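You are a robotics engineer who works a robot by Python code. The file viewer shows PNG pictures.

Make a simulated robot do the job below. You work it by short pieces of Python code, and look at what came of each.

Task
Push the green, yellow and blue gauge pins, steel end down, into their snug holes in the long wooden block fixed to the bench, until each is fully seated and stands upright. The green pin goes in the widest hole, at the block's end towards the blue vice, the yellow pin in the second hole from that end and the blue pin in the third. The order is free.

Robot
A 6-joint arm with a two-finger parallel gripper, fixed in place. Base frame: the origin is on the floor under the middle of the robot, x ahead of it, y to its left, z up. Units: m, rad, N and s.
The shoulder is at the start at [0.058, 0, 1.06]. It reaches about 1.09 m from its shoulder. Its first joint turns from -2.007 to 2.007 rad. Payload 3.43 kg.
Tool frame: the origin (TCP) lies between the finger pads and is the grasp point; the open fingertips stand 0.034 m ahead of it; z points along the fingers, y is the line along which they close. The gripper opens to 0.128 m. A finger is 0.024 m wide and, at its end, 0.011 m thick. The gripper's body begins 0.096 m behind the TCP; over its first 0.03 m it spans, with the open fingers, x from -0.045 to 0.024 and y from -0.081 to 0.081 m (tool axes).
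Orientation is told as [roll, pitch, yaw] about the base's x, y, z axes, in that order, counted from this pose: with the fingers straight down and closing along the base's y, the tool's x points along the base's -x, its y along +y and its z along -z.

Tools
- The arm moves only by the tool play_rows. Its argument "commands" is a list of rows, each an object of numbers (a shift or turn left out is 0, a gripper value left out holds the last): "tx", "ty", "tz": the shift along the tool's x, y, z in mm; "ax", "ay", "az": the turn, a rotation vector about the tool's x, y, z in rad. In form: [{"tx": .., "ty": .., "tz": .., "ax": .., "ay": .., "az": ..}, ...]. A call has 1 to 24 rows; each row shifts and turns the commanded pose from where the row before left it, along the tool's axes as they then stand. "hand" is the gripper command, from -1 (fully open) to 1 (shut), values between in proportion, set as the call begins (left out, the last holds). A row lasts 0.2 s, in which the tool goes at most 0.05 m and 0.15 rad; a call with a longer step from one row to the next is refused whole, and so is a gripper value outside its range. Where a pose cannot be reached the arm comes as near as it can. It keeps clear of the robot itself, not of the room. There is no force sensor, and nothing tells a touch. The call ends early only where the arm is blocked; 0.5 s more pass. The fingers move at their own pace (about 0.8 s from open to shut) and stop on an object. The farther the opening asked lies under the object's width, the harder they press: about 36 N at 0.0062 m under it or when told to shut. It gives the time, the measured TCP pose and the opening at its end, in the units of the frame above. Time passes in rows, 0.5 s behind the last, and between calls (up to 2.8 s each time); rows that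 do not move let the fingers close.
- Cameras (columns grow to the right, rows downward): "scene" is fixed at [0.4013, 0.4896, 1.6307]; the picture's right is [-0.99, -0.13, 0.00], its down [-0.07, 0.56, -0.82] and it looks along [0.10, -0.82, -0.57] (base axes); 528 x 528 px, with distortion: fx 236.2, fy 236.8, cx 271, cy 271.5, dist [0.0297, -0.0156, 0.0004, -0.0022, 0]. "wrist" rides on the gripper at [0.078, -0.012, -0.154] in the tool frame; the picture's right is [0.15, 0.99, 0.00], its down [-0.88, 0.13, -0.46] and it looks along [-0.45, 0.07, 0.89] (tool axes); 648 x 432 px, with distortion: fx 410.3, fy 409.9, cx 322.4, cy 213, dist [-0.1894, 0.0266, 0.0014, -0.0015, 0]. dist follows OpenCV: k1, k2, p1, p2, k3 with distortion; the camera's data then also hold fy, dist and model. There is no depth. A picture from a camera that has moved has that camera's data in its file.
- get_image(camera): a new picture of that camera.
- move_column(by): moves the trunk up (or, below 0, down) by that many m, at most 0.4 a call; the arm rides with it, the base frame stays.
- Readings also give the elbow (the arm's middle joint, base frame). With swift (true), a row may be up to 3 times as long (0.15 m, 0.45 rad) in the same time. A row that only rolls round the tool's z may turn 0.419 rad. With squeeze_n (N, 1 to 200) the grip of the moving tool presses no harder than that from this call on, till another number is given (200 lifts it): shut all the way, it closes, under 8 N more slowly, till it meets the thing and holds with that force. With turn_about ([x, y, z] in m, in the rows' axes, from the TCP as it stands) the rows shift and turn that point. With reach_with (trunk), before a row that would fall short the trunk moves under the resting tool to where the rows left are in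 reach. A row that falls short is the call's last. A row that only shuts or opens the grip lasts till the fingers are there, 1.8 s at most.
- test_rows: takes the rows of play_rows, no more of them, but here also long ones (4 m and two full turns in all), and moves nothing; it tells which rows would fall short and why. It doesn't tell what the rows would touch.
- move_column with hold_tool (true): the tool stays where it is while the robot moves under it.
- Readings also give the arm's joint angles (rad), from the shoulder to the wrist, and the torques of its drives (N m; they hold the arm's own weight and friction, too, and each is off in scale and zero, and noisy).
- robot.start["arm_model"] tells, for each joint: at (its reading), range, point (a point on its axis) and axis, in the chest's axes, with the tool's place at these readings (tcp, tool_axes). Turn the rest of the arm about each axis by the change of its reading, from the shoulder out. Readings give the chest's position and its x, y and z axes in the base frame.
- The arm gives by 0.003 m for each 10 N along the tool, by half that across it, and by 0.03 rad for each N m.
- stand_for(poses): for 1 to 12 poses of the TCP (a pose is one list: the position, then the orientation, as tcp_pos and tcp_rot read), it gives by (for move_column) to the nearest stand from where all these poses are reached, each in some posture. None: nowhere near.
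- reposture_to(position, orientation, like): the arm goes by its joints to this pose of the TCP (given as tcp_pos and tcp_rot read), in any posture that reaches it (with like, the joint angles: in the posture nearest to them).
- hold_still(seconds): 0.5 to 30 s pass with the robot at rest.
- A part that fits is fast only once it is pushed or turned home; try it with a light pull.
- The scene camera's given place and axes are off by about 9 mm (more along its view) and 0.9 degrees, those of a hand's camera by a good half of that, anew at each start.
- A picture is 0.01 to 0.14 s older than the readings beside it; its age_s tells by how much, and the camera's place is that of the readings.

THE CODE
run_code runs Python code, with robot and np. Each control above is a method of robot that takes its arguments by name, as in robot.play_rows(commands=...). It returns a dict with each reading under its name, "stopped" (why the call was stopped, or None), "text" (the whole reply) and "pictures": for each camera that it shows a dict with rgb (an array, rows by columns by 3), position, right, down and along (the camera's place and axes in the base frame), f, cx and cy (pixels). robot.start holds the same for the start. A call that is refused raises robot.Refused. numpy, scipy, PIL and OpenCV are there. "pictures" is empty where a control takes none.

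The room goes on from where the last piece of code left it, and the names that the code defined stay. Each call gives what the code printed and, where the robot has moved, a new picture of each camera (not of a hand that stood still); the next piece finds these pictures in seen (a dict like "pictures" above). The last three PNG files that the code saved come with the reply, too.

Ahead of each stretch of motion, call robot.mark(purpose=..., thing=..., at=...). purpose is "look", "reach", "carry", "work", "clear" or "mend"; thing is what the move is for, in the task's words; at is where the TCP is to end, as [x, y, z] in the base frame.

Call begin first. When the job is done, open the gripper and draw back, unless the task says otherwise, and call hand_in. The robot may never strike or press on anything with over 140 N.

Request:
begin()

```text
The code runs in /workdir/runs/start0.
t: 0.0
tcp_pos: [0.0537, -0.4847, 1.1262]
tcp_rot: [0.001, -0.001, -0.001]
finger_gap: 0.1277
joint angles: [1.58, 0.08, 0.0, 1.822, 0.0, 1.239, -1.581]
joint torques: [0.05, -17.74, -0.02, -11.33, 0.05, -0.14, 0.1]
elbow: [0.0553, -0.0755, 1.475]
trunk travel left (down, up): [-0.575, 0.215]
chest position: [0.0581, -0.0002, 1.0597]
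chest axes: [[1.0, 0.0004, 0.0], [-0.0004, 1.0, 0.0001], [0.0, -0.0001, 1.0]]
at 0 s; pictures: scene, wrist
```

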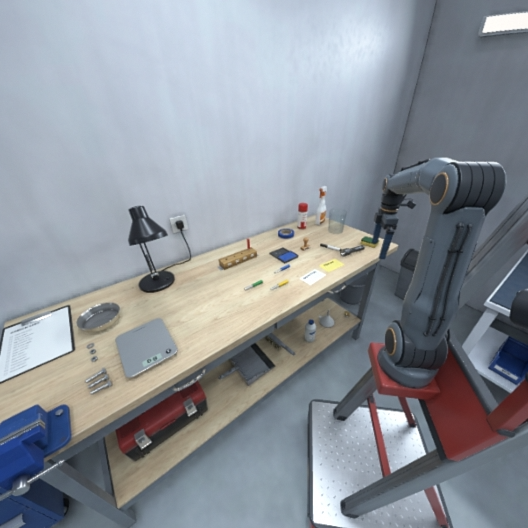

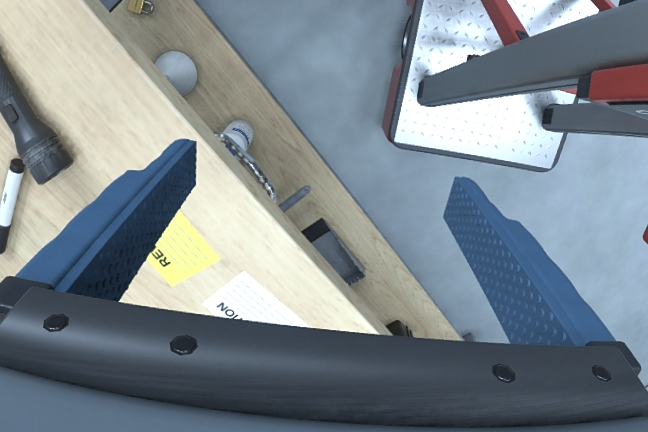

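```python
import cv2, json
from PIL import Image
s=robot.start
for k,v in s.items():
    if k not in('pictures','text'): print(k, v)
for c,p in s['pictures'].items():
    print(c,{k:v for k,v in p.items() if k!='rgb'})
im=s['pictures']['scene']['rgb']
Image.fromarray(im[215:315,205:345]).resize((1260,900),Image.BICUBIC).save('a.png')
Image.fromarray(im).resize((1056,1056),Image.BICUBIC).save('b.png')
```

```text
stopped None
t 0.0
tcp_pos [0.0537, -0.4847, 1.1262]
tcp_rot [0.001, -0.001, -0.001]
finger_gap 0.1277
joint angles [1.58, 0.08, 0.0, 1.822, 0.0, 1.239, -1.581]
joint torques [0.05, -17.74, -0.02, -11.33, 0.05, -0.14, 0.1]
elbow [0.0553, -0.0755, 1.475]
trunk travel left (down, up) [-0.575, 0.215]
chest position [0.0581, -0.0002, 1.0597]
chest axes [[1.0, 0.0004, 0.0], [-0.0004, 1.0, 0.0001], [0.0, -0.0001, 1.0]]
arm_model {'at': [1.58005, 0.08046, 0.0, 1.8216, 0.0, 1.23953, -1.5804], 'range': [[-1.95477, 1.95477], [-0.31416, 2.70526], [0.0, 0.0], [0.03491, 2.56563], [-2.86234, 2.86234], [-2.00713, 2.00713], [-3.00197, 3.00197]], 'point': [[0.0, 0.0001, -0.0999], [0.0, 0.0001, 0.0001], [-0.0001, -0.01, 0.1256], [-0.0007, -0.0746, 0.4154], [-0.0019, -0.215, 0.4105], [-0.0044, -0.4851, 0.3177], [-0.0044, -0.4851, 0.2477]], 'axis': [[0.0, -0.0001, -1.0], [1.0, -0.0092, 0.0], [0.0, 0.0, 0.0], [1.0, -0.0092, 0.0], [-0.0087, -0.9456, -0.3251], [1.0, -0.0092, -0.0001], [-0.0001, -0.0001, -1.0]], 'slides': [False, False, False, False, False, False, False], 'tcp': [-0.0044, -0.4851, 0.0667], 'tool_axes': [[-1.0, -0.0004, 0.0001], [-0.0004, 1.0, -0.0001], [-0.0001, -0.0001, -1.0]]}
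scene {'position': array([0.4013, 0.4896, 1.6307]), 'right': array([-0.992 , -0.1261,  0.    ]), 'down': array([-0.0718,  0.565 , -0.8219]), 'along': array([ 0.1036, -0.8154, -0.5696]), 'f': 236.2, 'cx': 271.0, 'cy': 271.5, 'fy': 236.8, 'dist': array([ 0.0297, -0.0156,  0.0004, -0.0022,  0.    ]), 'model': 'radial', 'age_s': 0.033}
wrist {'position': array([-0.0231, -0.4963,  1.2809]), 'right': array([-0.1479,  0.989 ,  0.0028]), 'down': array([0.881 , 0.1305, 0.4548]), 'along': array([ 0.4494,  0.0698, -0.8906]), 'f': 410.3, 'cx': 322.4, 'cy': 213.0, 'fy': 409.9, 'dist': array([-0.1894,  0.0266,  0.0014, -0.0015,  0.    ]), 'model': 'radial', 'age_s': 0.046}
at 0 s; pictures: a.png, b.png
```

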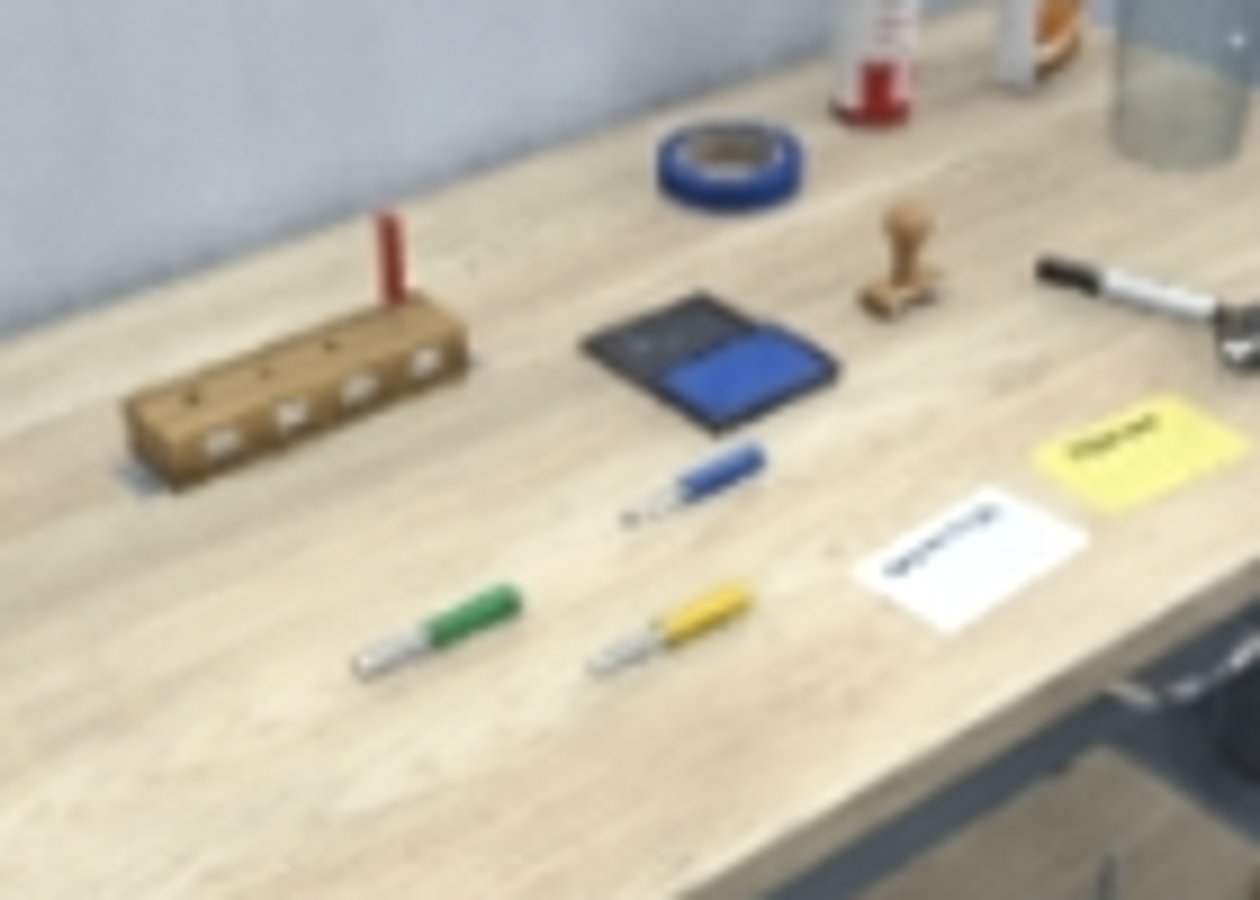

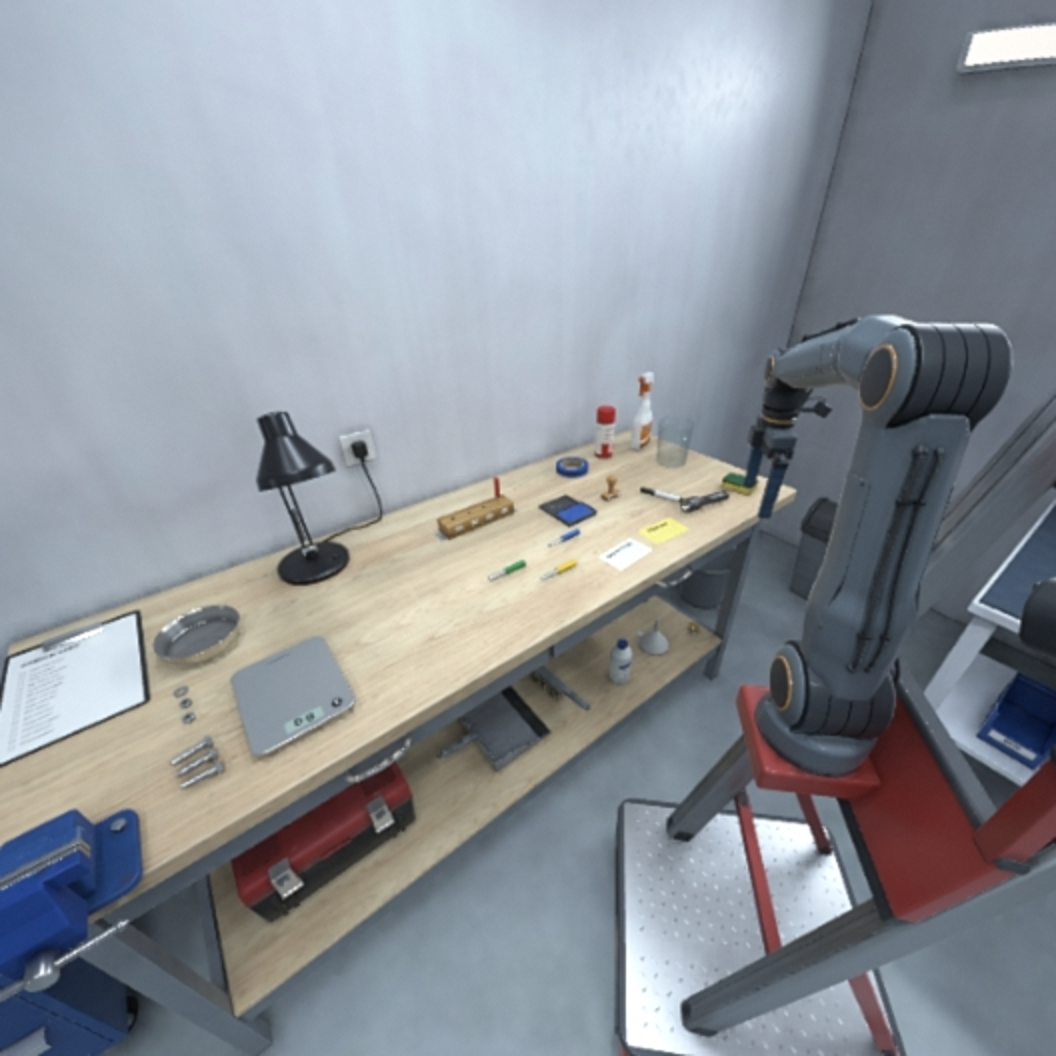

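```python
from scipy.spatial.transform import Rotation as Rot
from scipy.optimize import least_squares
def K(p): return np.array([[p['f'],0,p['cx']],[0,p.get('fy',p['f']),p['cy']],[0,0,1.]])
def Rc(p): return np.array([p['right'],p['down'],p['along']],float).T
def ray(p,u,v):
    x=cv2.undistortPointsIter(np.array([[[u,v]]],float),K(p),np.array(p['dist'],float),None,None,(3,100,1e-10))[0,0]
    d=Rc(p)@np.array([x[0],x[1],1]); return d/np.linalg.norm(d)
def onz(p,u,v,z):
    d=ray(p,u,v); o=np.array(p['position']); return o+d*(z-o[2])/d[2]
def proj(p,X):
    X=np.atleast_2d(np.array(X,float)); Xc=(X-p['position'])@Rc(p)
    return cv2.projectPoints(Xc,np.zeros(3),np.zeros(3),K(p),np.array(p['dist'],float))[0][:,0]
def tri(obs):
    A=np.zeros((3,3));b=np.zeros(3)
    for p,u,v in obs:
        d=ray(p,u,v);M=np.eye(3)-np.outer(d,d);A+=M;b+=M@p['position']
    X=np.linalg.solve(A,b)
    return X,[np.round(proj(p,X)[0]-[u,v],2) for p,u,v in obs]
from PIL import ImageDraw
def crop(p,x0,y0,x1,y1,sc,name,grid=10,pts=None):
    im=Image.fromarray(p['rgb'][y0:y1,x0:x1]).resize(((x1-x0)*sc,(y1-y0)*sc),Image.BICUBIC)
    d=ImageDraw.Draw(im)
    if grid:
        for x in range((x0//grid+1)*grid,x1,grid):
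            X=(x-x0+.5)*sc; d.line([X,0,X,8],fill=(255,0,0)); d.text((X+2,8),str(x),fill=(255,0,0))
        for y in range((y0//grid+1)*grid,y1,grid):
            Y=(y-y0+.5)*sc; d.line([0,Y,8,Y],fill=(255,0,0)); d.text((10,Y-4),str(y),fill=(255,0,0))
    if pts is not None:
        for u,v in pts:
            X=(u-x0+.5)*sc;Y=(v-y0+.5)*sc
            d.line([X-4,Y,X+4,Y],fill=(255,0,255));d.line([X,Y-4,X,Y+4],fill=(255,0,255))
    im.save(name)
S0=s['pictures']['scene'];W0=s['pictures']['wrist']
crop(S0,290,235,380,295,12,'a.png')
crop(W0,130,190,330,340,6,'b.png')
```

```text
at 0 s; pictures: a.png, b.png
```

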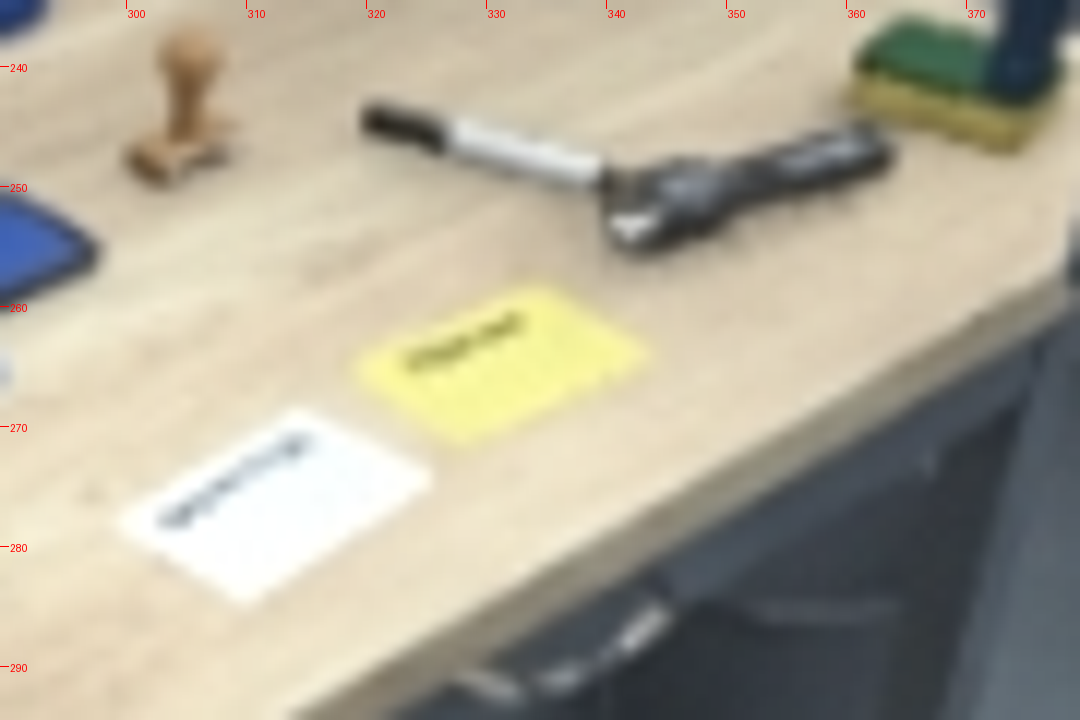

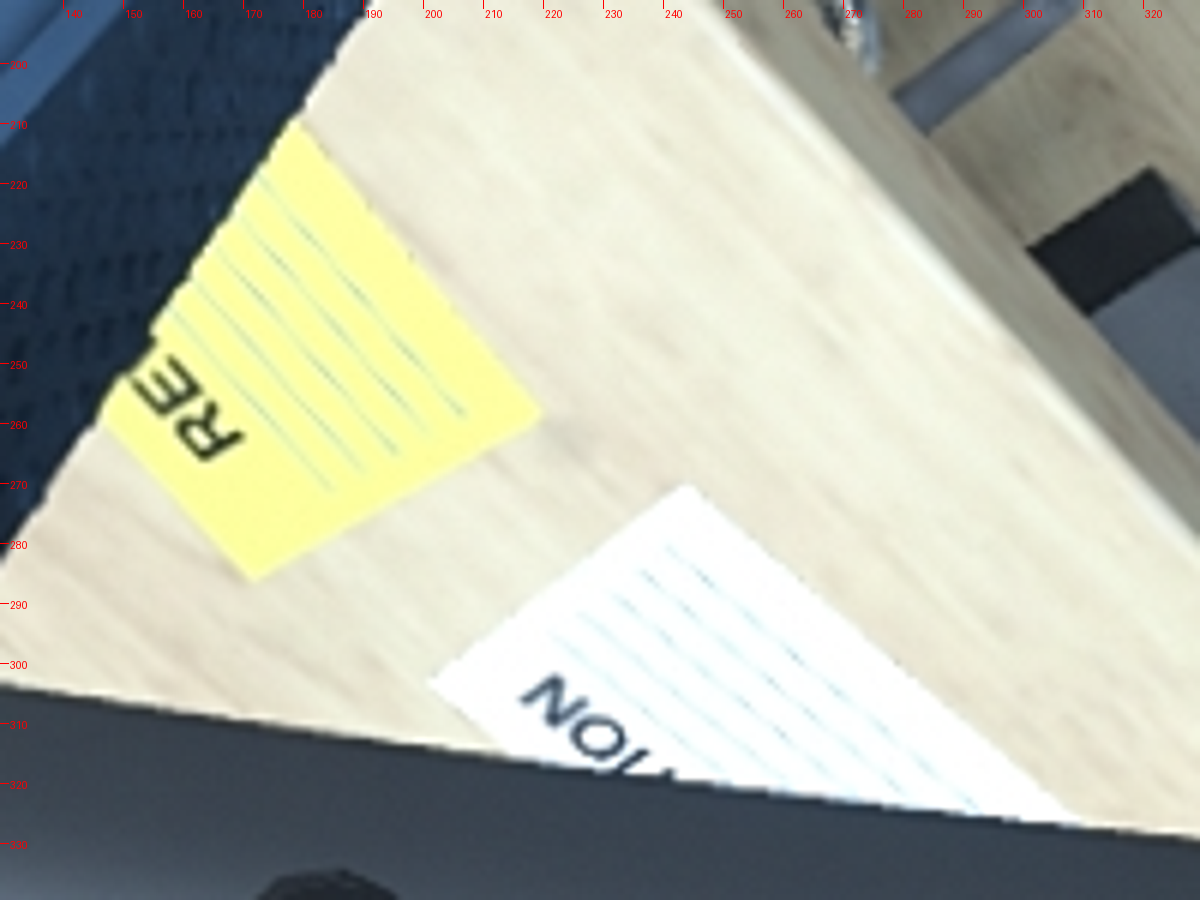

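```python
for a,b in [((327.7,272),(220,258)),((318.5,265),(171.5,286.5)),((326,274.2),(244,270)),((314.3,268.2),(200.5,303.2))]:
    print(tri([(S0,*a),(W0,*b)]))
def sc(x,y): return (205+x/9-.5,215+y/9-.5)
for z in (0.83,0.85,0.87):
  print(z)
  for n,(x,y),dz in [('g tip',(358,668),.005),('g end',(520,597),.007),('y tip',(590,668),.005),('y end',(750,595),.007),('b tip',(622,520),.005),('b end',(765,455),.007),('h1',(192,398),.04),('h2',(265,372),.04),('h3',(331,346),.04),('h4',(395,305),.04),('blk c1',(178,492),0),('blk c2',(468,375),0)]:
    print(n,onz(S0,*sc(x,y),z+dz).round(3))
```

```text
(array([ 0.23224053, -0.56878287,  0.91433466]), [array([0.05, 0.06]), array([-0.19,  0.28])])
(array([ 0.27835204, -0.6234636 ,  0.9183865 ]), [array([0.13, 0.2 ]), array([-0.7 ,  0.89])])
(array([ 0.24264748, -0.54207589,  0.91718243]), [array([0.15, 0.18]), array([-0.63,  0.87])])
(array([ 0.30096666, -0.59149287,  0.91538245]), [array([0.26, 0.4 ]), array([-1.32,  1.73])])
0.83
g tip [ 0.667 -0.471  0.835]
g end [ 0.582 -0.55   0.837]
y tip [ 0.531 -0.489  0.835]
y end [ 0.441 -0.57   0.837]
b tip [ 0.53  -0.643  0.835]
b end [ 0.442 -0.73   0.837]
h1 [ 0.831 -0.7    0.87 ]
h2 [ 0.791 -0.74   0.87 ]
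h3 [ 0.753 -0.781  0.87 ]
h4 [ 0.721 -0.845  0.87 ]
blk c1 [ 0.829 -0.646  0.83 ]
blk c2 [ 0.663 -0.819  0.83 ]
0.85
g tip [ 0.661 -0.447  0.855]
g end [ 0.578 -0.524  0.857]
y tip [ 0.527 -0.464  0.855]
y end [ 0.44  -0.543  0.857]
b tip [ 0.527 -0.615  0.855]
b end [ 0.441 -0.699  0.857]
h1 [ 0.82  -0.669  0.89 ]
h2 [ 0.78  -0.708  0.89 ]
h3 [ 0.744 -0.747  0.89 ]
h4 [ 0.712 -0.81   0.89 ]
blk c1 [ 0.818 -0.617  0.85 ]
blk c2 [ 0.657 -0.787  0.85 ]
0.87
g tip [ 0.654 -0.423  0.875]
g end [ 0.573 -0.498  0.877]
y tip [ 0.524 -0.44   0.875]
y end [ 0.439 -0.517  0.877]
b tip [ 0.523 -0.586  0.875]
b end [ 0.44  -0.668  0.877]
h1 [ 0.808 -0.638  0.91 ]
h2 [ 0.77  -0.675  0.91 ]
h3 [ 0.735 -0.714  0.91 ]
h4 [ 0.704 -0.774  0.91 ]
blk c1 [ 0.808 -0.589  0.87 ]
blk c2 [ 0.65  -0.754  0.87 ]
at 0 s; pictures: none, as the robot has not moved
```

```python
z=0.915
for n,(x,y),dz in [('g tip',(358,668),.005),('g end',(520,597),.007),('y tip',(590,668),.005),('y end',(750,595),.007),('b tip',(622,520),.005),('b end',(765,455),.007),('h1',(192,398),.04),('h2',(265,372),.04),('h3',(331,346),.04),('h4',(395,305),.04),('blk c1',(178,492),0),('blk c2',(468,375),0),('blk c1 top',(170,447),0.04),('blk c3 top',(122,403),0.04),('blk c2 top',(466,328),0.04),('red top',(388,213),0.09),('ink',(718,432),0),('stamp',(900,300),0),('tape',(730,185),0)]:
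    print(n,onz(S0,*sc(x,y),z+dz).round(3))
for n,uv,zz in [('lampbase',(157,281),z),('lamp head',(148,230),1.15),('wall',(200,255),z),('wall',(280,227),z),('edge',(250,335),z),('edge',(380,258),z),('scale',(147,348),z),('spray',(302,228),z)]:
    print(n,onz(S0,*uv,zz).round(3))
```

```text
g tip [ 0.639 -0.369  0.92 ]
g end [ 0.563 -0.439  0.922]
y tip [ 0.517 -0.384  0.92 ]
y end [ 0.437 -0.457  0.922]
b tip [ 0.516 -0.522  0.92 ]
b end [ 0.437 -0.599  0.922]
h1 [ 0.783 -0.567  0.955]
h2 [ 0.747 -0.603  0.955]
h3 [ 0.714 -0.639  0.955]
h4 [ 0.685 -0.696  0.955]
blk c1 [ 0.784 -0.525  0.915]
blk c2 [ 0.636 -0.68   0.915]
blk c1 top [ 0.78  -0.513  0.955]
blk c3 top [ 0.823 -0.557  0.955]
blk c2 top [ 0.634 -0.672  0.955]
red top [ 0.693 -0.726  1.005]
ink [ 0.468 -0.632  0.915]
stamp [ 0.357 -0.817  0.915]
tape [ 0.487 -0.98   0.915]
lampbase [ 1.085 -0.381  0.915]
lamp head [ 1.108 -0.466  1.15 ]
wall [ 0.967 -0.651  0.915]
wall [ 0.538 -1.107  0.915]
edge [ 0.557 -0.103  0.915]
edge [-0.076 -0.75   0.915]
scale [ 0.913 -0.     0.915]
spray [ 0.378 -1.11   0.915]
at 0 s; pictures: none, as the robot has not moved
```

```python
from scipy.spatial.transform import Slerp
R0=np.diag([-1.,1,-1]); UP=np.array([0,0,1.])
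def rpy2R(r): return Rot.from_euler('xyz',r).as_matrix()@R0
def R2rpy(R): return Rot.from_matrix(R@R0.T).as_euler('xyz')
def unit(v): v=np.array(v,float); return v/np.linalg.norm(v)
def graspR(t,a=np.radians(45)):
    t=unit([t[0],t[1],0]); z=-np.cos(a)*UP+np.sin(a)*t; x=np.sin(a)*UP+np.cos(a)*t
    return np.array([x,np.cross(z,x),z]).T
def insR(r,a=np.radians(45)):
    r=unit([r[0],r[1],0]); z=-np.sin(a)*UP+np.cos(a)*r; x=-np.cos(a)*UP-np.sin(a)*r
    return np.array([x,np.cross(z,x),z]).T
def to_rows(p,R,poses):
    rows=[]
    for q,Q in poses:
        d=R.T@(q-p)*1000; w=Rot.from_matrix(R.T@Q).as_rotvec()
        rows.append(dict(tx=float(d[0]),ty=float(d[1]),tz=float(d[2]),ax=float(w[0]),ay=float(w[1]),az=float(w[2])))
        p,R=q,Q
    return rows
def ease(n):
    if n<=2: return np.arange(1,n+1)/n
    w=np.ones(n); w[0]=w[-1]=.45
    if n>5: w[1]=w[-2]=.85
    return np.cumsum(w)/w.sum()
def line(p,R,q,Q,v=0.04,w=0.135,n=None):
    ang=np.linalg.norm(Rot.from_matrix(R.T@Q).as_rotvec()); d=np.linalg.norm(q-p)
    if n is None:
        n=1
        while np.diff(np.r_[0,ease(n)]).max()*max(d/v,ang/w)>1: n+=1
    rv=Rot.from_matrix(R.T@Q).as_rotvec()
    return [(p+(q-p)*f,R@Rot.from_rotvec(rv*f).as_matrix()) for f in ease(n)]
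cmd_p=np.array(s['tcp_pos']); cmd_R=rpy2R(s['tcp_rot'])
Rtc0=cmd_R.T@Rc(W0); ptc0=cmd_R.T@(W0['position']-cmd_p)
print(Rtc0.round(4),ptc0.round(4))
def fakecam(p,R):
    c=dict(W0); M=R@Rtc0; c.update(position=p+R@ptc0,right=M[:,0],down=M[:,1],along=M[:,2]); return c
tg=unit([0.076,0.070,0]); Rg=graspR(tg)
pts={'gtip':[0.639,-0.369,.92],'gend':[0.563,-0.439,.922],'ytip':[0.517,-0.384,.92],'yend':[0.437,-0.457,.922],'btip':[0.516,-0.522,.92],'bend':[0.437,-0.599,.922],'h1':[.783,-.567,.955],'h3':[.714,-.639,.955]}
pre=np.array([0.575,-0.43,0.945])+np.array([0,0,0.11])-0.06*tg
path=line(cmd_p,cmd_R,pre,Rg)
print(len(path))
for i,(q,Q) in enumerate(path):
    if i%2==0 or i==len(path)-1: print(i,q.round(3),{k:proj(fakecam(q,Q),v)[0].round().astype(int).tolist() for k,v in pts.items()})
print(robot.test_rows(commands=to_rows(cmd_p,cmd_R,path))['text'])
Ri=insR([0.72,-0.69])
print(robot.stand_for(poses=[list(np.r_[[.76,-.55,1.0],R2rpy(Ri)]),list(np.r_[[.69,-.62,1.0],R2rpy(Ri)]),list(np.r_[[.575,-.43,.945],R2rpy(Rg)])])['text'])
```

```text
[[ 0.1489 -0.8813 -0.4484]
 [ 0.9889  0.1318  0.0694]
 [-0.002  -0.4538  0.8911]] [ 0.0766 -0.0115 -0.1548]
20
0 [ 0.065 -0.484  1.124] {'gtip': [356, 472], 'gend': [317, 448], 'ytip': [358, 430], 'yend': [312, 395], 'btip': [263, 426], 'bend': [205, 388], 'h1': [236, 523], 'h3': [192, 503]}
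2 [ 0.113 -0.483  1.117] {'gtip': [424, 452], 'gend': [378, 435], 'ytip': [415, 406], 'yend': [358, 379], 'btip': [315, 426], 'bend': [245, 398], 'h1': [313, 535], 'h3': [263, 525]}
4 [ 0.164 -0.481  1.11 ] {'gtip': [487, 411], 'gend': [434, 404], 'ytip': [464, 362], 'yend': [396, 347], 'btip': [365, 410], 'bend': [283, 398], 'h1': [396, 529], 'h3': [340, 531]}
6 [ 0.215 -0.48   1.102] {'gtip': [532, 352], 'gend': [474, 358], 'ytip': [492, 305], 'yend': [415, 305], 'btip': [403, 382], 'bend': [311, 390], 'h1': [473, 502], 'h3': [414, 519]}
8 [ 0.267 -0.478  1.094] {'gtip': [555, 284], 'gend': [494, 305], 'ytip': [496, 243], 'yend': [412, 262], 'btip': [424, 348], 'bend': [327, 380], 'h1': [538, 458], 'h3': [479, 492]}
10 [ 0.318 -0.477  1.087] {'gtip': [552, 213], 'gend': [491, 250], 'ytip': [474, 184], 'yend': [386, 226], 'btip': [428, 315], 'bend': [331, 373], 'h1': [587, 401], 'h3': [533, 452]}
12 [ 0.369 -0.475  1.079] {'gtip': [523, 149], 'gend': [465, 205], 'ytip': [428, 141], 'yend': [342, 208], 'btip': [416, 289], 'bend': [326, 376], 'h1': [618, 336], 'h3': [574, 405]}
14 [ 0.421 -0.474  1.071] {'gtip': [472, 103], 'gend': [422, 177], 'ytip': [363, 122], 'yend': [287, 215], 'btip': [391, 279], 'bend': [316, 394], 'h1': [629, 270], 'h3': [599, 355]}
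16 [ 0.472 -0.472  1.064] {'gtip': [404, 82], 'gend': [368, 174], 'ytip': [291, 135], 'yend': [232, 254], 'btip': [361, 291], 'bend': [311, 431], 'h1': [622, 209], 'h3': [612, 309]}
18 [ 0.519 -0.471  1.057] {'gtip': [337, 90], 'gend': [318, 198], 'ytip': [229, 178], 'yend': [194, 317], 'btip': [337, 323], 'bend': [317, 479], 'h1': [603, 163], 'h3': [615, 273]}
19 [ 0.531 -0.471  1.055] {'gtip': [321, 96], 'gend': [308, 208], 'ytip': [216, 192], 'yend': [188, 336], 'btip': [333, 334], 'bend': [322, 492], 'h1': [596, 153], 'h3': [615, 266]}
every row is in reach
by: 0.0
at 0 s; pictures: scene, wrist
```

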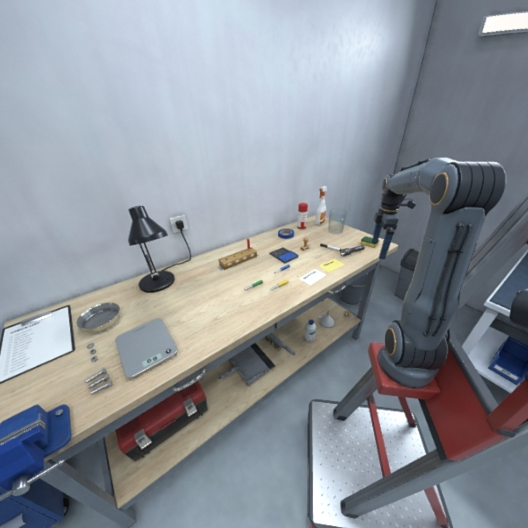

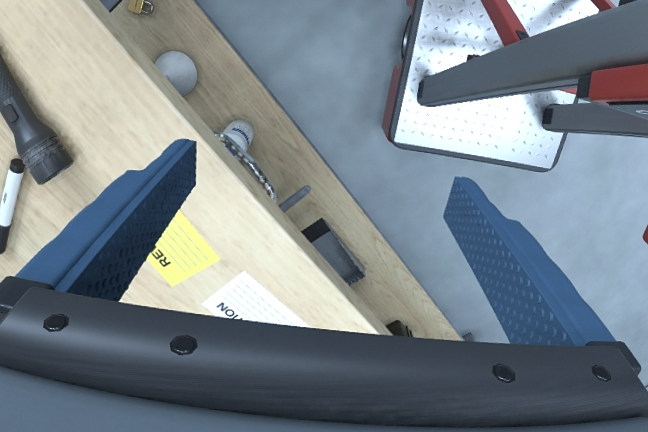

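```python
LOG=[]
def hand_for(g): return float(1-2*g/0.128)
def snap(r,tag):
    w=robot.get_image(camera='wrist'); pic=w['pictures']['wrist']
    e=dict(tag=tag,pic=pic,p=np.array(r['tcp_pos']),R=rpy2R(r['tcp_rot']),gap=r['finger_gap'],q=r['joint angles'],tau=r['joint torques'],cp=cmd_p.copy(),cR=cmd_R.copy(),r=r,w=w)
    LOG.append(e); return e
def go(poses,tag,**kw):
    global cmd_p,cmd_R
    r=robot.play_rows(commands=to_rows(cmd_p,cmd_R,poses),**kw)
    cmd_p,cmd_R=poses[-1][0].copy(),poses[-1][1].copy()
    e=snap(r,tag)
    print(tag,len(LOG)-1,'stopped',r['stopped'],'t',r['t'],'pos',r['tcp_pos'],'err mm',((e['p']-cmd_p)*1000).round(1),'rot err',Rot.from_matrix(e['R']@cmd_R.T).as_rotvec().round(4),'gap',r['finger_gap'])
    print(' q',r['joint angles'],'tau',r['joint torques'])
    return e
q,Q=path[13]
robot.mark(purpose='reach',thing='green gauge pin',at=[0.575,-0.43,0.945])
e=go(line(cmd_p,cmd_R,q,Q),'way1',hand=hand_for(0.05))
print(e['r']['text']); print(e['w']['text']); print(e['r']['pictures'].keys())
print(e['R'].T@(e['pic']['position']-e['p']), (e['R'].T@Rc(e['pic'])).round(4))
```

```text
way1 0 stopped None t 3.5 pos [0.3959, -0.4756, 1.075] err mm [ 1.  -0.9 -0.3] rot err [ 0.0029  0.0026 -0.0024] gap 0.0499
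 q [1.152, 0.567, 0.0, 1.375, 0.475, 1.632, 0.442] tau [0.61, -30.68, 0.06, -10.26, 0.73, 0.36, 0.11]
t: 3.5
tcp_pos: [0.3959, -0.4756, 1.075]
tcp_rot: [0.255, 0.591, -1.593]
finger_gap: 0.0499
joint angles: [1.152, 0.567, 0.0, 1.375, 0.475, 1.632, 0.442]
joint torques: [0.61, -30.68, 0.06, -10.26, 0.73, 0.36, 0.11]
elbow: [0.1649, -0.236, 1.3932]
joints allow a turn about the tool's z of: [2.443, -3.316]
trunk travel left (down, up): [-0.575, 0.215]
chest position: [0.0582, -0.0002, 1.0598]
chest axes: [[1.0, 0.0, 0.0], [0.0, 1.0, 0.0], [0.0, 0.0, 1.0]]
taken
dict_keys([])
[ 0.07738842 -0.01167008 -0.15397549] [[ 1.475e-01 -8.802e-01 -4.511e-01]
 [ 9.891e-01  1.317e-01  6.640e-02]
 [ 9.000e-04 -4.560e-01  8.900e-01]]
at 4 s; pictures: scene, wrist
```

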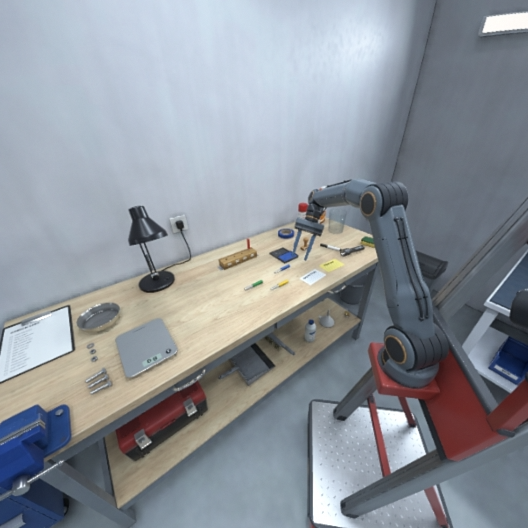

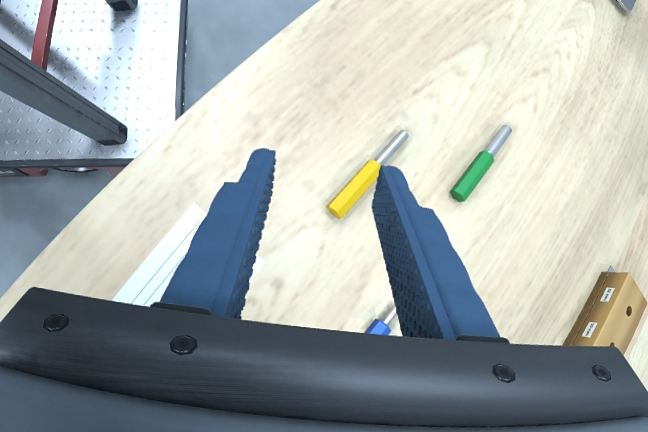

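```python
P1=LOG[0]['pic']
crop(P1,315,110,525,230,6,'a.png')
crop(P1,555,255,648,355,9,'b.png')
print({k:v for k,v in P1.items() if k!='rgb'})
print({k:v for k,v in seen['wrist'].items() if k!='rgb'})
print(LOG[0]['w'].keys())
```

```text
{'position': array([ 0.3454, -0.4916,  1.2394]), 'right': array([ 0.9568, -0.0373,  0.2886]), 'down': array([-0.0097, -0.9953, -0.0965]), 'along': array([ 0.2908,  0.0895, -0.9526]), 'f': 410.3, 'cx': 322.4, 'cy': 213.0, 'fy': 409.9, 'dist': array([-0.1894,  0.0266,  0.0014, -0.0015,  0.    ]), 'model': 'radial', 'age_s': 0.032}
{'position': array([ 0.3454, -0.4916,  1.2394]), 'right': array([ 0.9568, -0.0373,  0.2886]), 'down': array([-0.0097, -0.9953, -0.0965]), 'along': array([ 0.2908,  0.0895, -0.9526]), 'f': 410.3, 'cx': 322.4, 'cy': 213.0, 'fy': 409.9, 'dist': array([-0.1894,  0.0266,  0.0014, -0.0015,  0.    ]), 'model': 'radial', 'age_s': 0.032}
dict_keys(['stopped', 'text', 'taken', 'pictures'])
at 4 s; pictures: a.png, b.png
```

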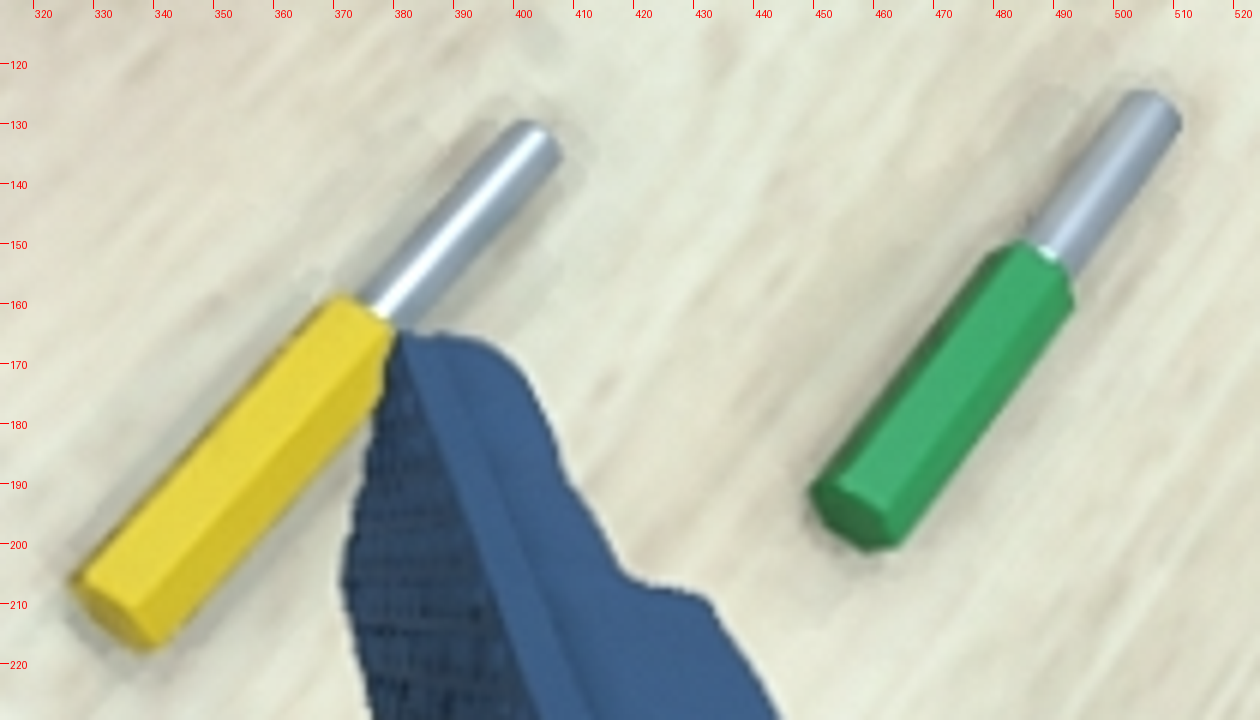

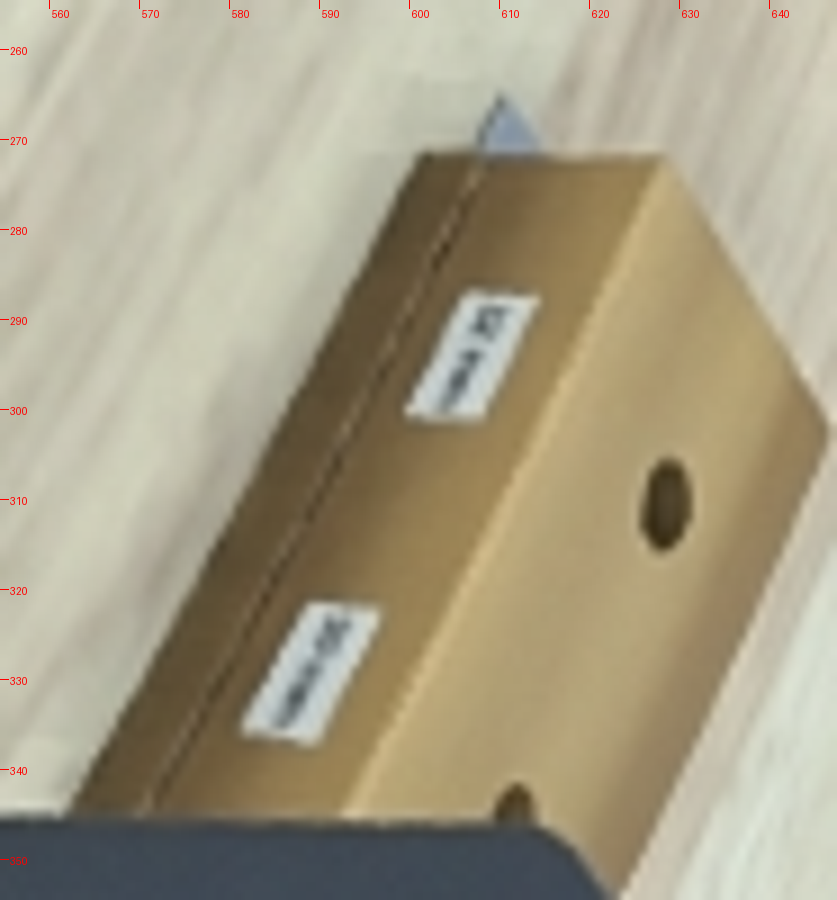

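```python
for z in (0.905,0.915,0.925):
    a=onz(P1,506,127.5,z+.008);b=onz(P1,456,195.5,z+.008);c=onz(P1,403,133,z+.008);d=onz(P1,333,212,z+.008)
    print(z,a.round(4),b.round(4),np.linalg.norm(a-b).round(4),np.degrees(np.arctan2(*(a-b)[[1,0]])).round(1),c.round(4),d.round(4),np.linalg.norm(c-d).round(4),onz(P1,628.5,310.5,z+.045).round(4))
print(tri([(P1,506,127.5),(S0,*sc(358,668))]),tri([(P1,456,195.5),(S0,*sc(520,597))]),tri([(P1,628.5,310.5),(S0,*sc(192,398))]))
print(tri([(P1,198,204),(S0,309.7,285.3)]))
```

```text
0.905 [ 0.6511 -0.3721  0.913 ] [ 0.579  -0.4454  0.913 ] 0.1028 45.5 [ 0.5257 -0.3874  0.913 ] [ 0.4544 -0.4602  0.913 ] 0.1019 [ 0.7908 -0.578   0.95  ]
0.915 [ 0.6418 -0.3757  0.923 ] [ 0.5719 -0.4468  0.923 ] 0.0997 45.5 [ 0.5202 -0.3906  0.923 ] [ 0.4511 -0.4611  0.923 ] 0.0988 [ 0.7754 -0.575   0.96  ]
0.925 [ 0.6324 -0.3794  0.933 ] [ 0.5647 -0.4482  0.933 ] 0.0965 45.5 [ 0.5147 -0.3938  0.933 ] [ 0.4477 -0.4621  0.933 ] 0.0957 [ 0.7601 -0.572   0.97  ]
(array([ 0.64231987, -0.37381447,  0.91831723]), [array([-2.8, -0.5]), array([-0.42, -0.43])]) (array([ 0.56792219, -0.44548009,  0.92041988]), [array([-5.21, -1.05]), array([-0.73, -0.63])]) (array([ 0.78685703, -0.5767482 ,  0.95075324]), [array([-1.31, -0.5 ]), array([-0.12, -0.27])])
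(array([ 0.33574048, -0.45160451,  0.90743162]), [array([-10.78,  -0.66]), array([-1.7 , -0.19])])
at 4 s; pictures: none, as the robot has not moved
```

```python
tg=unit([np.cos(np.radians(45.5)),np.sin(np.radians(45.5)),0]); Rg=graspR(tg)
G=np.array([0.5735,-0.4463,0.921])+0.025*tg
gp=G-0.0156*tg+0.026*UP
print(gp)
robot.mark(purpose='reach',thing='green gauge pin',at=gp.tolist())
pre=gp+0.085*UP-0.035*tg
e=go(line(cmd_p,cmd_R,pre,Rg),'pre g')
print(e['R'].T@(e['pic']['position']-e['p']), (e['R'].T@Rc(e['pic'])).round(4))
P2=e['pic']
crop(P2,240,50,420,230,6,'a.png')
crop(P2,520,90,648,350,4,'b.png')
```

```text
[ 0.58008855 -0.43959545  0.947     ]
pre g 1 stopped None t 5.3 pos [0.556, -0.4655, 1.032] err mm [ 0.4 -0.9  0. ] rot err [-0.0014  0.0034  0.0059] gap 0.0499
 q [1.005, 0.707, 0.0, 1.307, 0.766, 1.414, 1.096] tau [0.8, -34.7, -0.12, -10.54, 0.98, 0.31, 0.11]
[ 0.07764655 -0.01090255 -0.15301816] [[ 1.452e-01 -8.799e-01 -4.523e-01]
 [ 9.894e-01  1.295e-01  6.560e-02]
 [ 8.000e-04 -4.572e-01  8.894e-01]]
at 5 s; pictures: scene, wrist, a.png, b.png
```

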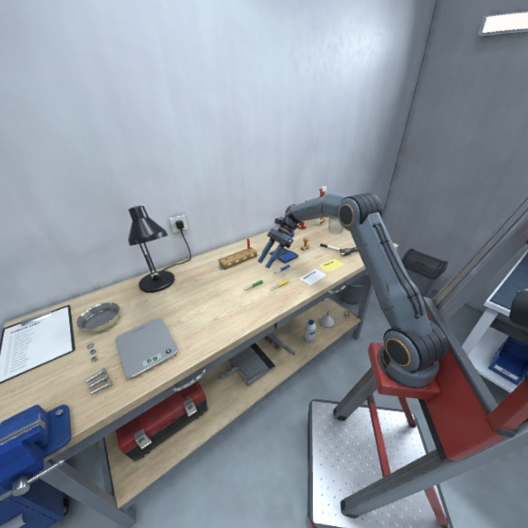

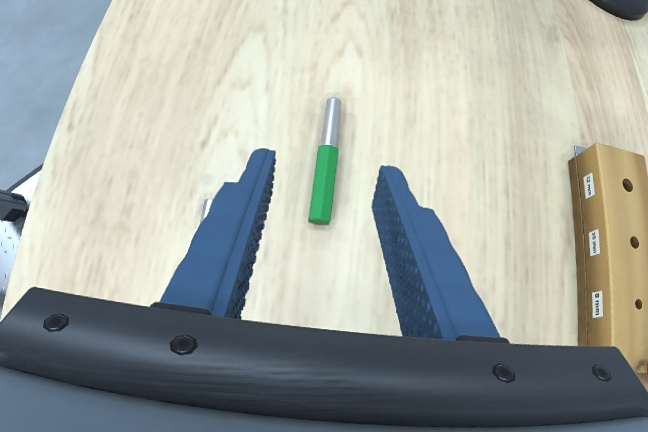

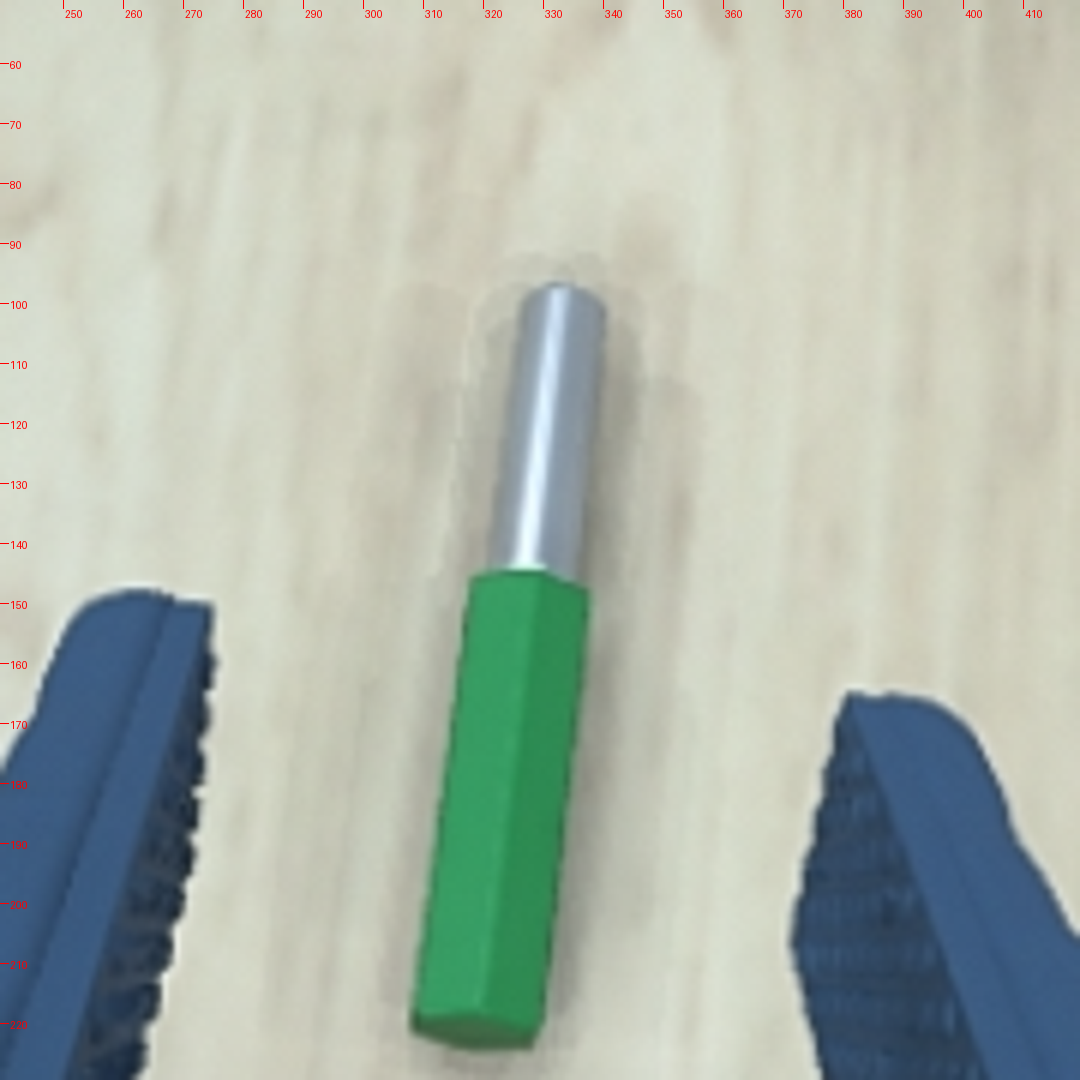

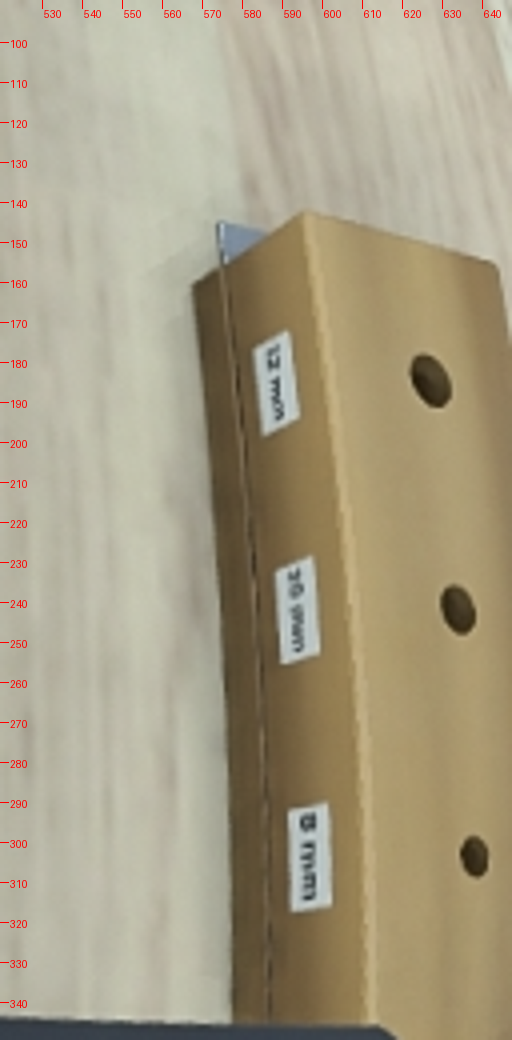

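```python
obs={'g top-end L':((453.5,190.3),(310.3,218.6)),'g top-end R':((461.5,194.5),(319,217.6)),'h1':((628.5,310.5),(627.3,184.4)),'blk c':((601,271.5),(567.3,160.3)),'blk ct':((628.5,271.7),(596,142)),'plate':((610.3,264.7),(573.5,144.5)),'lab1a':((606.3,286.5),(582.5,176.3)),'lab1c':((608.2,301.5),(594.3,193.8)),'lab2a':((588.8,321.2),(588,232)),'lab2c':((589.8,337.5),(599.3,252.8))}
for k,(a,b) in obs.items():
    X,res=tri([(P1,*a),(P2,*b)]); print(k,X.round(4),res)
E=LOG[-1]
for sx in (.012,-.012):
  for sy in (-1,1):
    print(sx,sy,proj(P2,E['p']+E['R']@[sx,sy*.025,.034]).round(1), proj(W0,np.array(s['tcp_pos'])+rpy2R(s['tcp_rot'])@[sx,sy*.0639,.034]).round(1))
crop(W0,150,125,220,215,10,'a.png')
crop(W0,430,160,500,250,10,'b.png')
crop(P2,235,135,415,235,7,'c.png')
```

```text
g top-end L [ 0.5804 -0.4403  0.9073] [array([-0.07,  0.8 ]), array([-0.58, -0.93])]
g top-end R [ 0.5841 -0.4451  0.9149] [array([-0.04,  0.52]), array([-0.39, -0.62])]
h1 [ 0.8041 -0.5815  0.9419] [array([0.41, 0.86]), array([-1.13, -0.68])]
blk c [ 0.8117 -0.5367  0.8966] [array([0.13, 0.57]), array([-0.58, -0.55])]
blk ct [ 0.8109 -0.537   0.9385] [array([0.3, 1.1]), array([-1.22, -1.01])]
plate [ 0.8304 -0.5299  0.8982] [array([0.15, 0.73]), array([-0.73, -0.7 ])]
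lab1a [ 0.7904 -0.5526  0.9195] [array([0.25, 0.81]), array([-0.92, -0.74])]
lab1c [ 0.7747 -0.5674  0.933 ] [array([0.24, 0.64]), array([-0.78, -0.57])]
lab2a [ 0.7542 -0.5884  0.9202] [array([0.3 , 0.72]), array([-0.9 , -0.61])]
lab2c [ 0.7386 -0.6024  0.9337] [array([0.25, 0.51]), array([-0.68, -0.43])]
0.012 -1 [[273.6 151.4]] [[194.6 139.5]]
0.012 1 [[376.1 165.6]] [[450.4 175.9]]
-0.012 -1 [[269.1 196.3]] [[193.6 184.6]]
-0.012 1 [[366.7 209.2]] [[437.9 217.6]]
at 5 s; pictures: a.png, b.png, c.png
```

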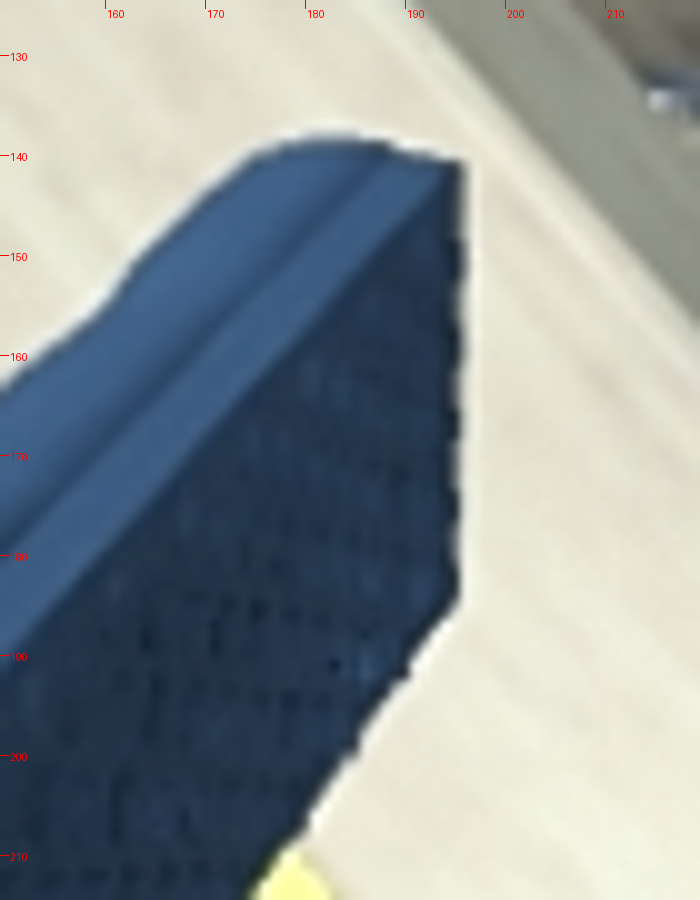

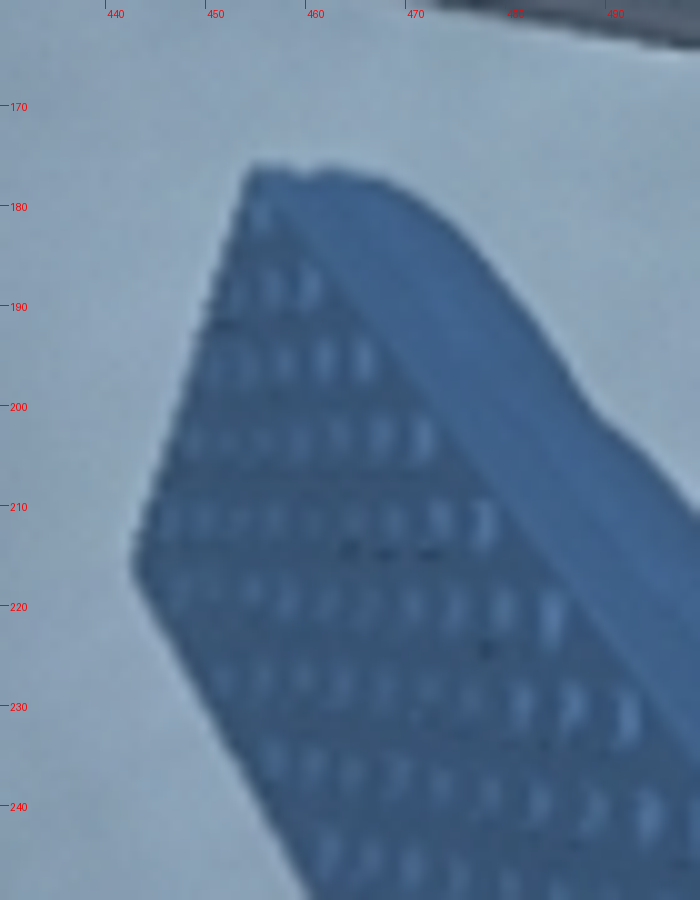

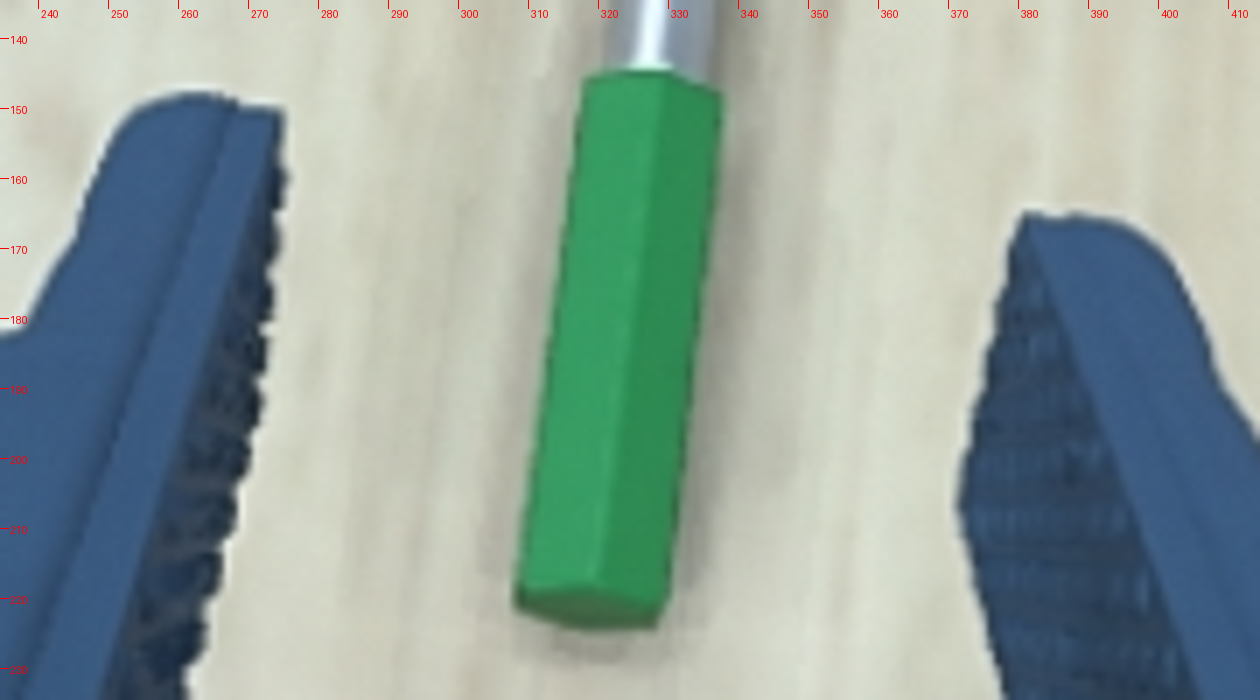

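```python
TB=unit([1,1,0]); RB=unit([1,-1,0])
def fproj(p,X):
    Xc=(X-p['position'])@Rc(p); x=Xc[...,0]/Xc[...,2]; y=Xc[...,1]/Xc[...,2]
    k1,k2,p1,p2,k3=p['dist']; r2=x*x+y*y; f=1+k1*r2+k2*r2*r2
    u=p['f']*(x*f+2*p1*x*y+p2*(r2+2*x*x))+p['cx']; v=p['fy']*(y*f+p1*(r2+2*y*y)+2*p2*x*y)+p['cy']
    bad=(Xc[...,2]<=0)|(r2>2)
    return np.stack([np.where(bad,-999,u),np.where(bad,-999,v)],-1)
RES=0.0008
aa=np.arange(-0.45,0.5,RES); bb=np.arange(0.48,1.1,RES)
def grid(z): return aa[None,:,None]*TB+bb[:,None,None]*RB+z*UP
def ortho(p,z,img=None):
    uv=fproj(p,grid(z)).astype(np.float32)
    return cv2.remap(p['rgb'] if img is None else img,uv[...,0],uv[...,1],cv2.INTER_CUBIC)
for n,p in zip('abc',(W0,P1,P2)):
    Image.fromarray(ortho(p,0.903)).save(n+'.png')
```

```text
at 5 s; pictures: a.png, b.png, c.png
```

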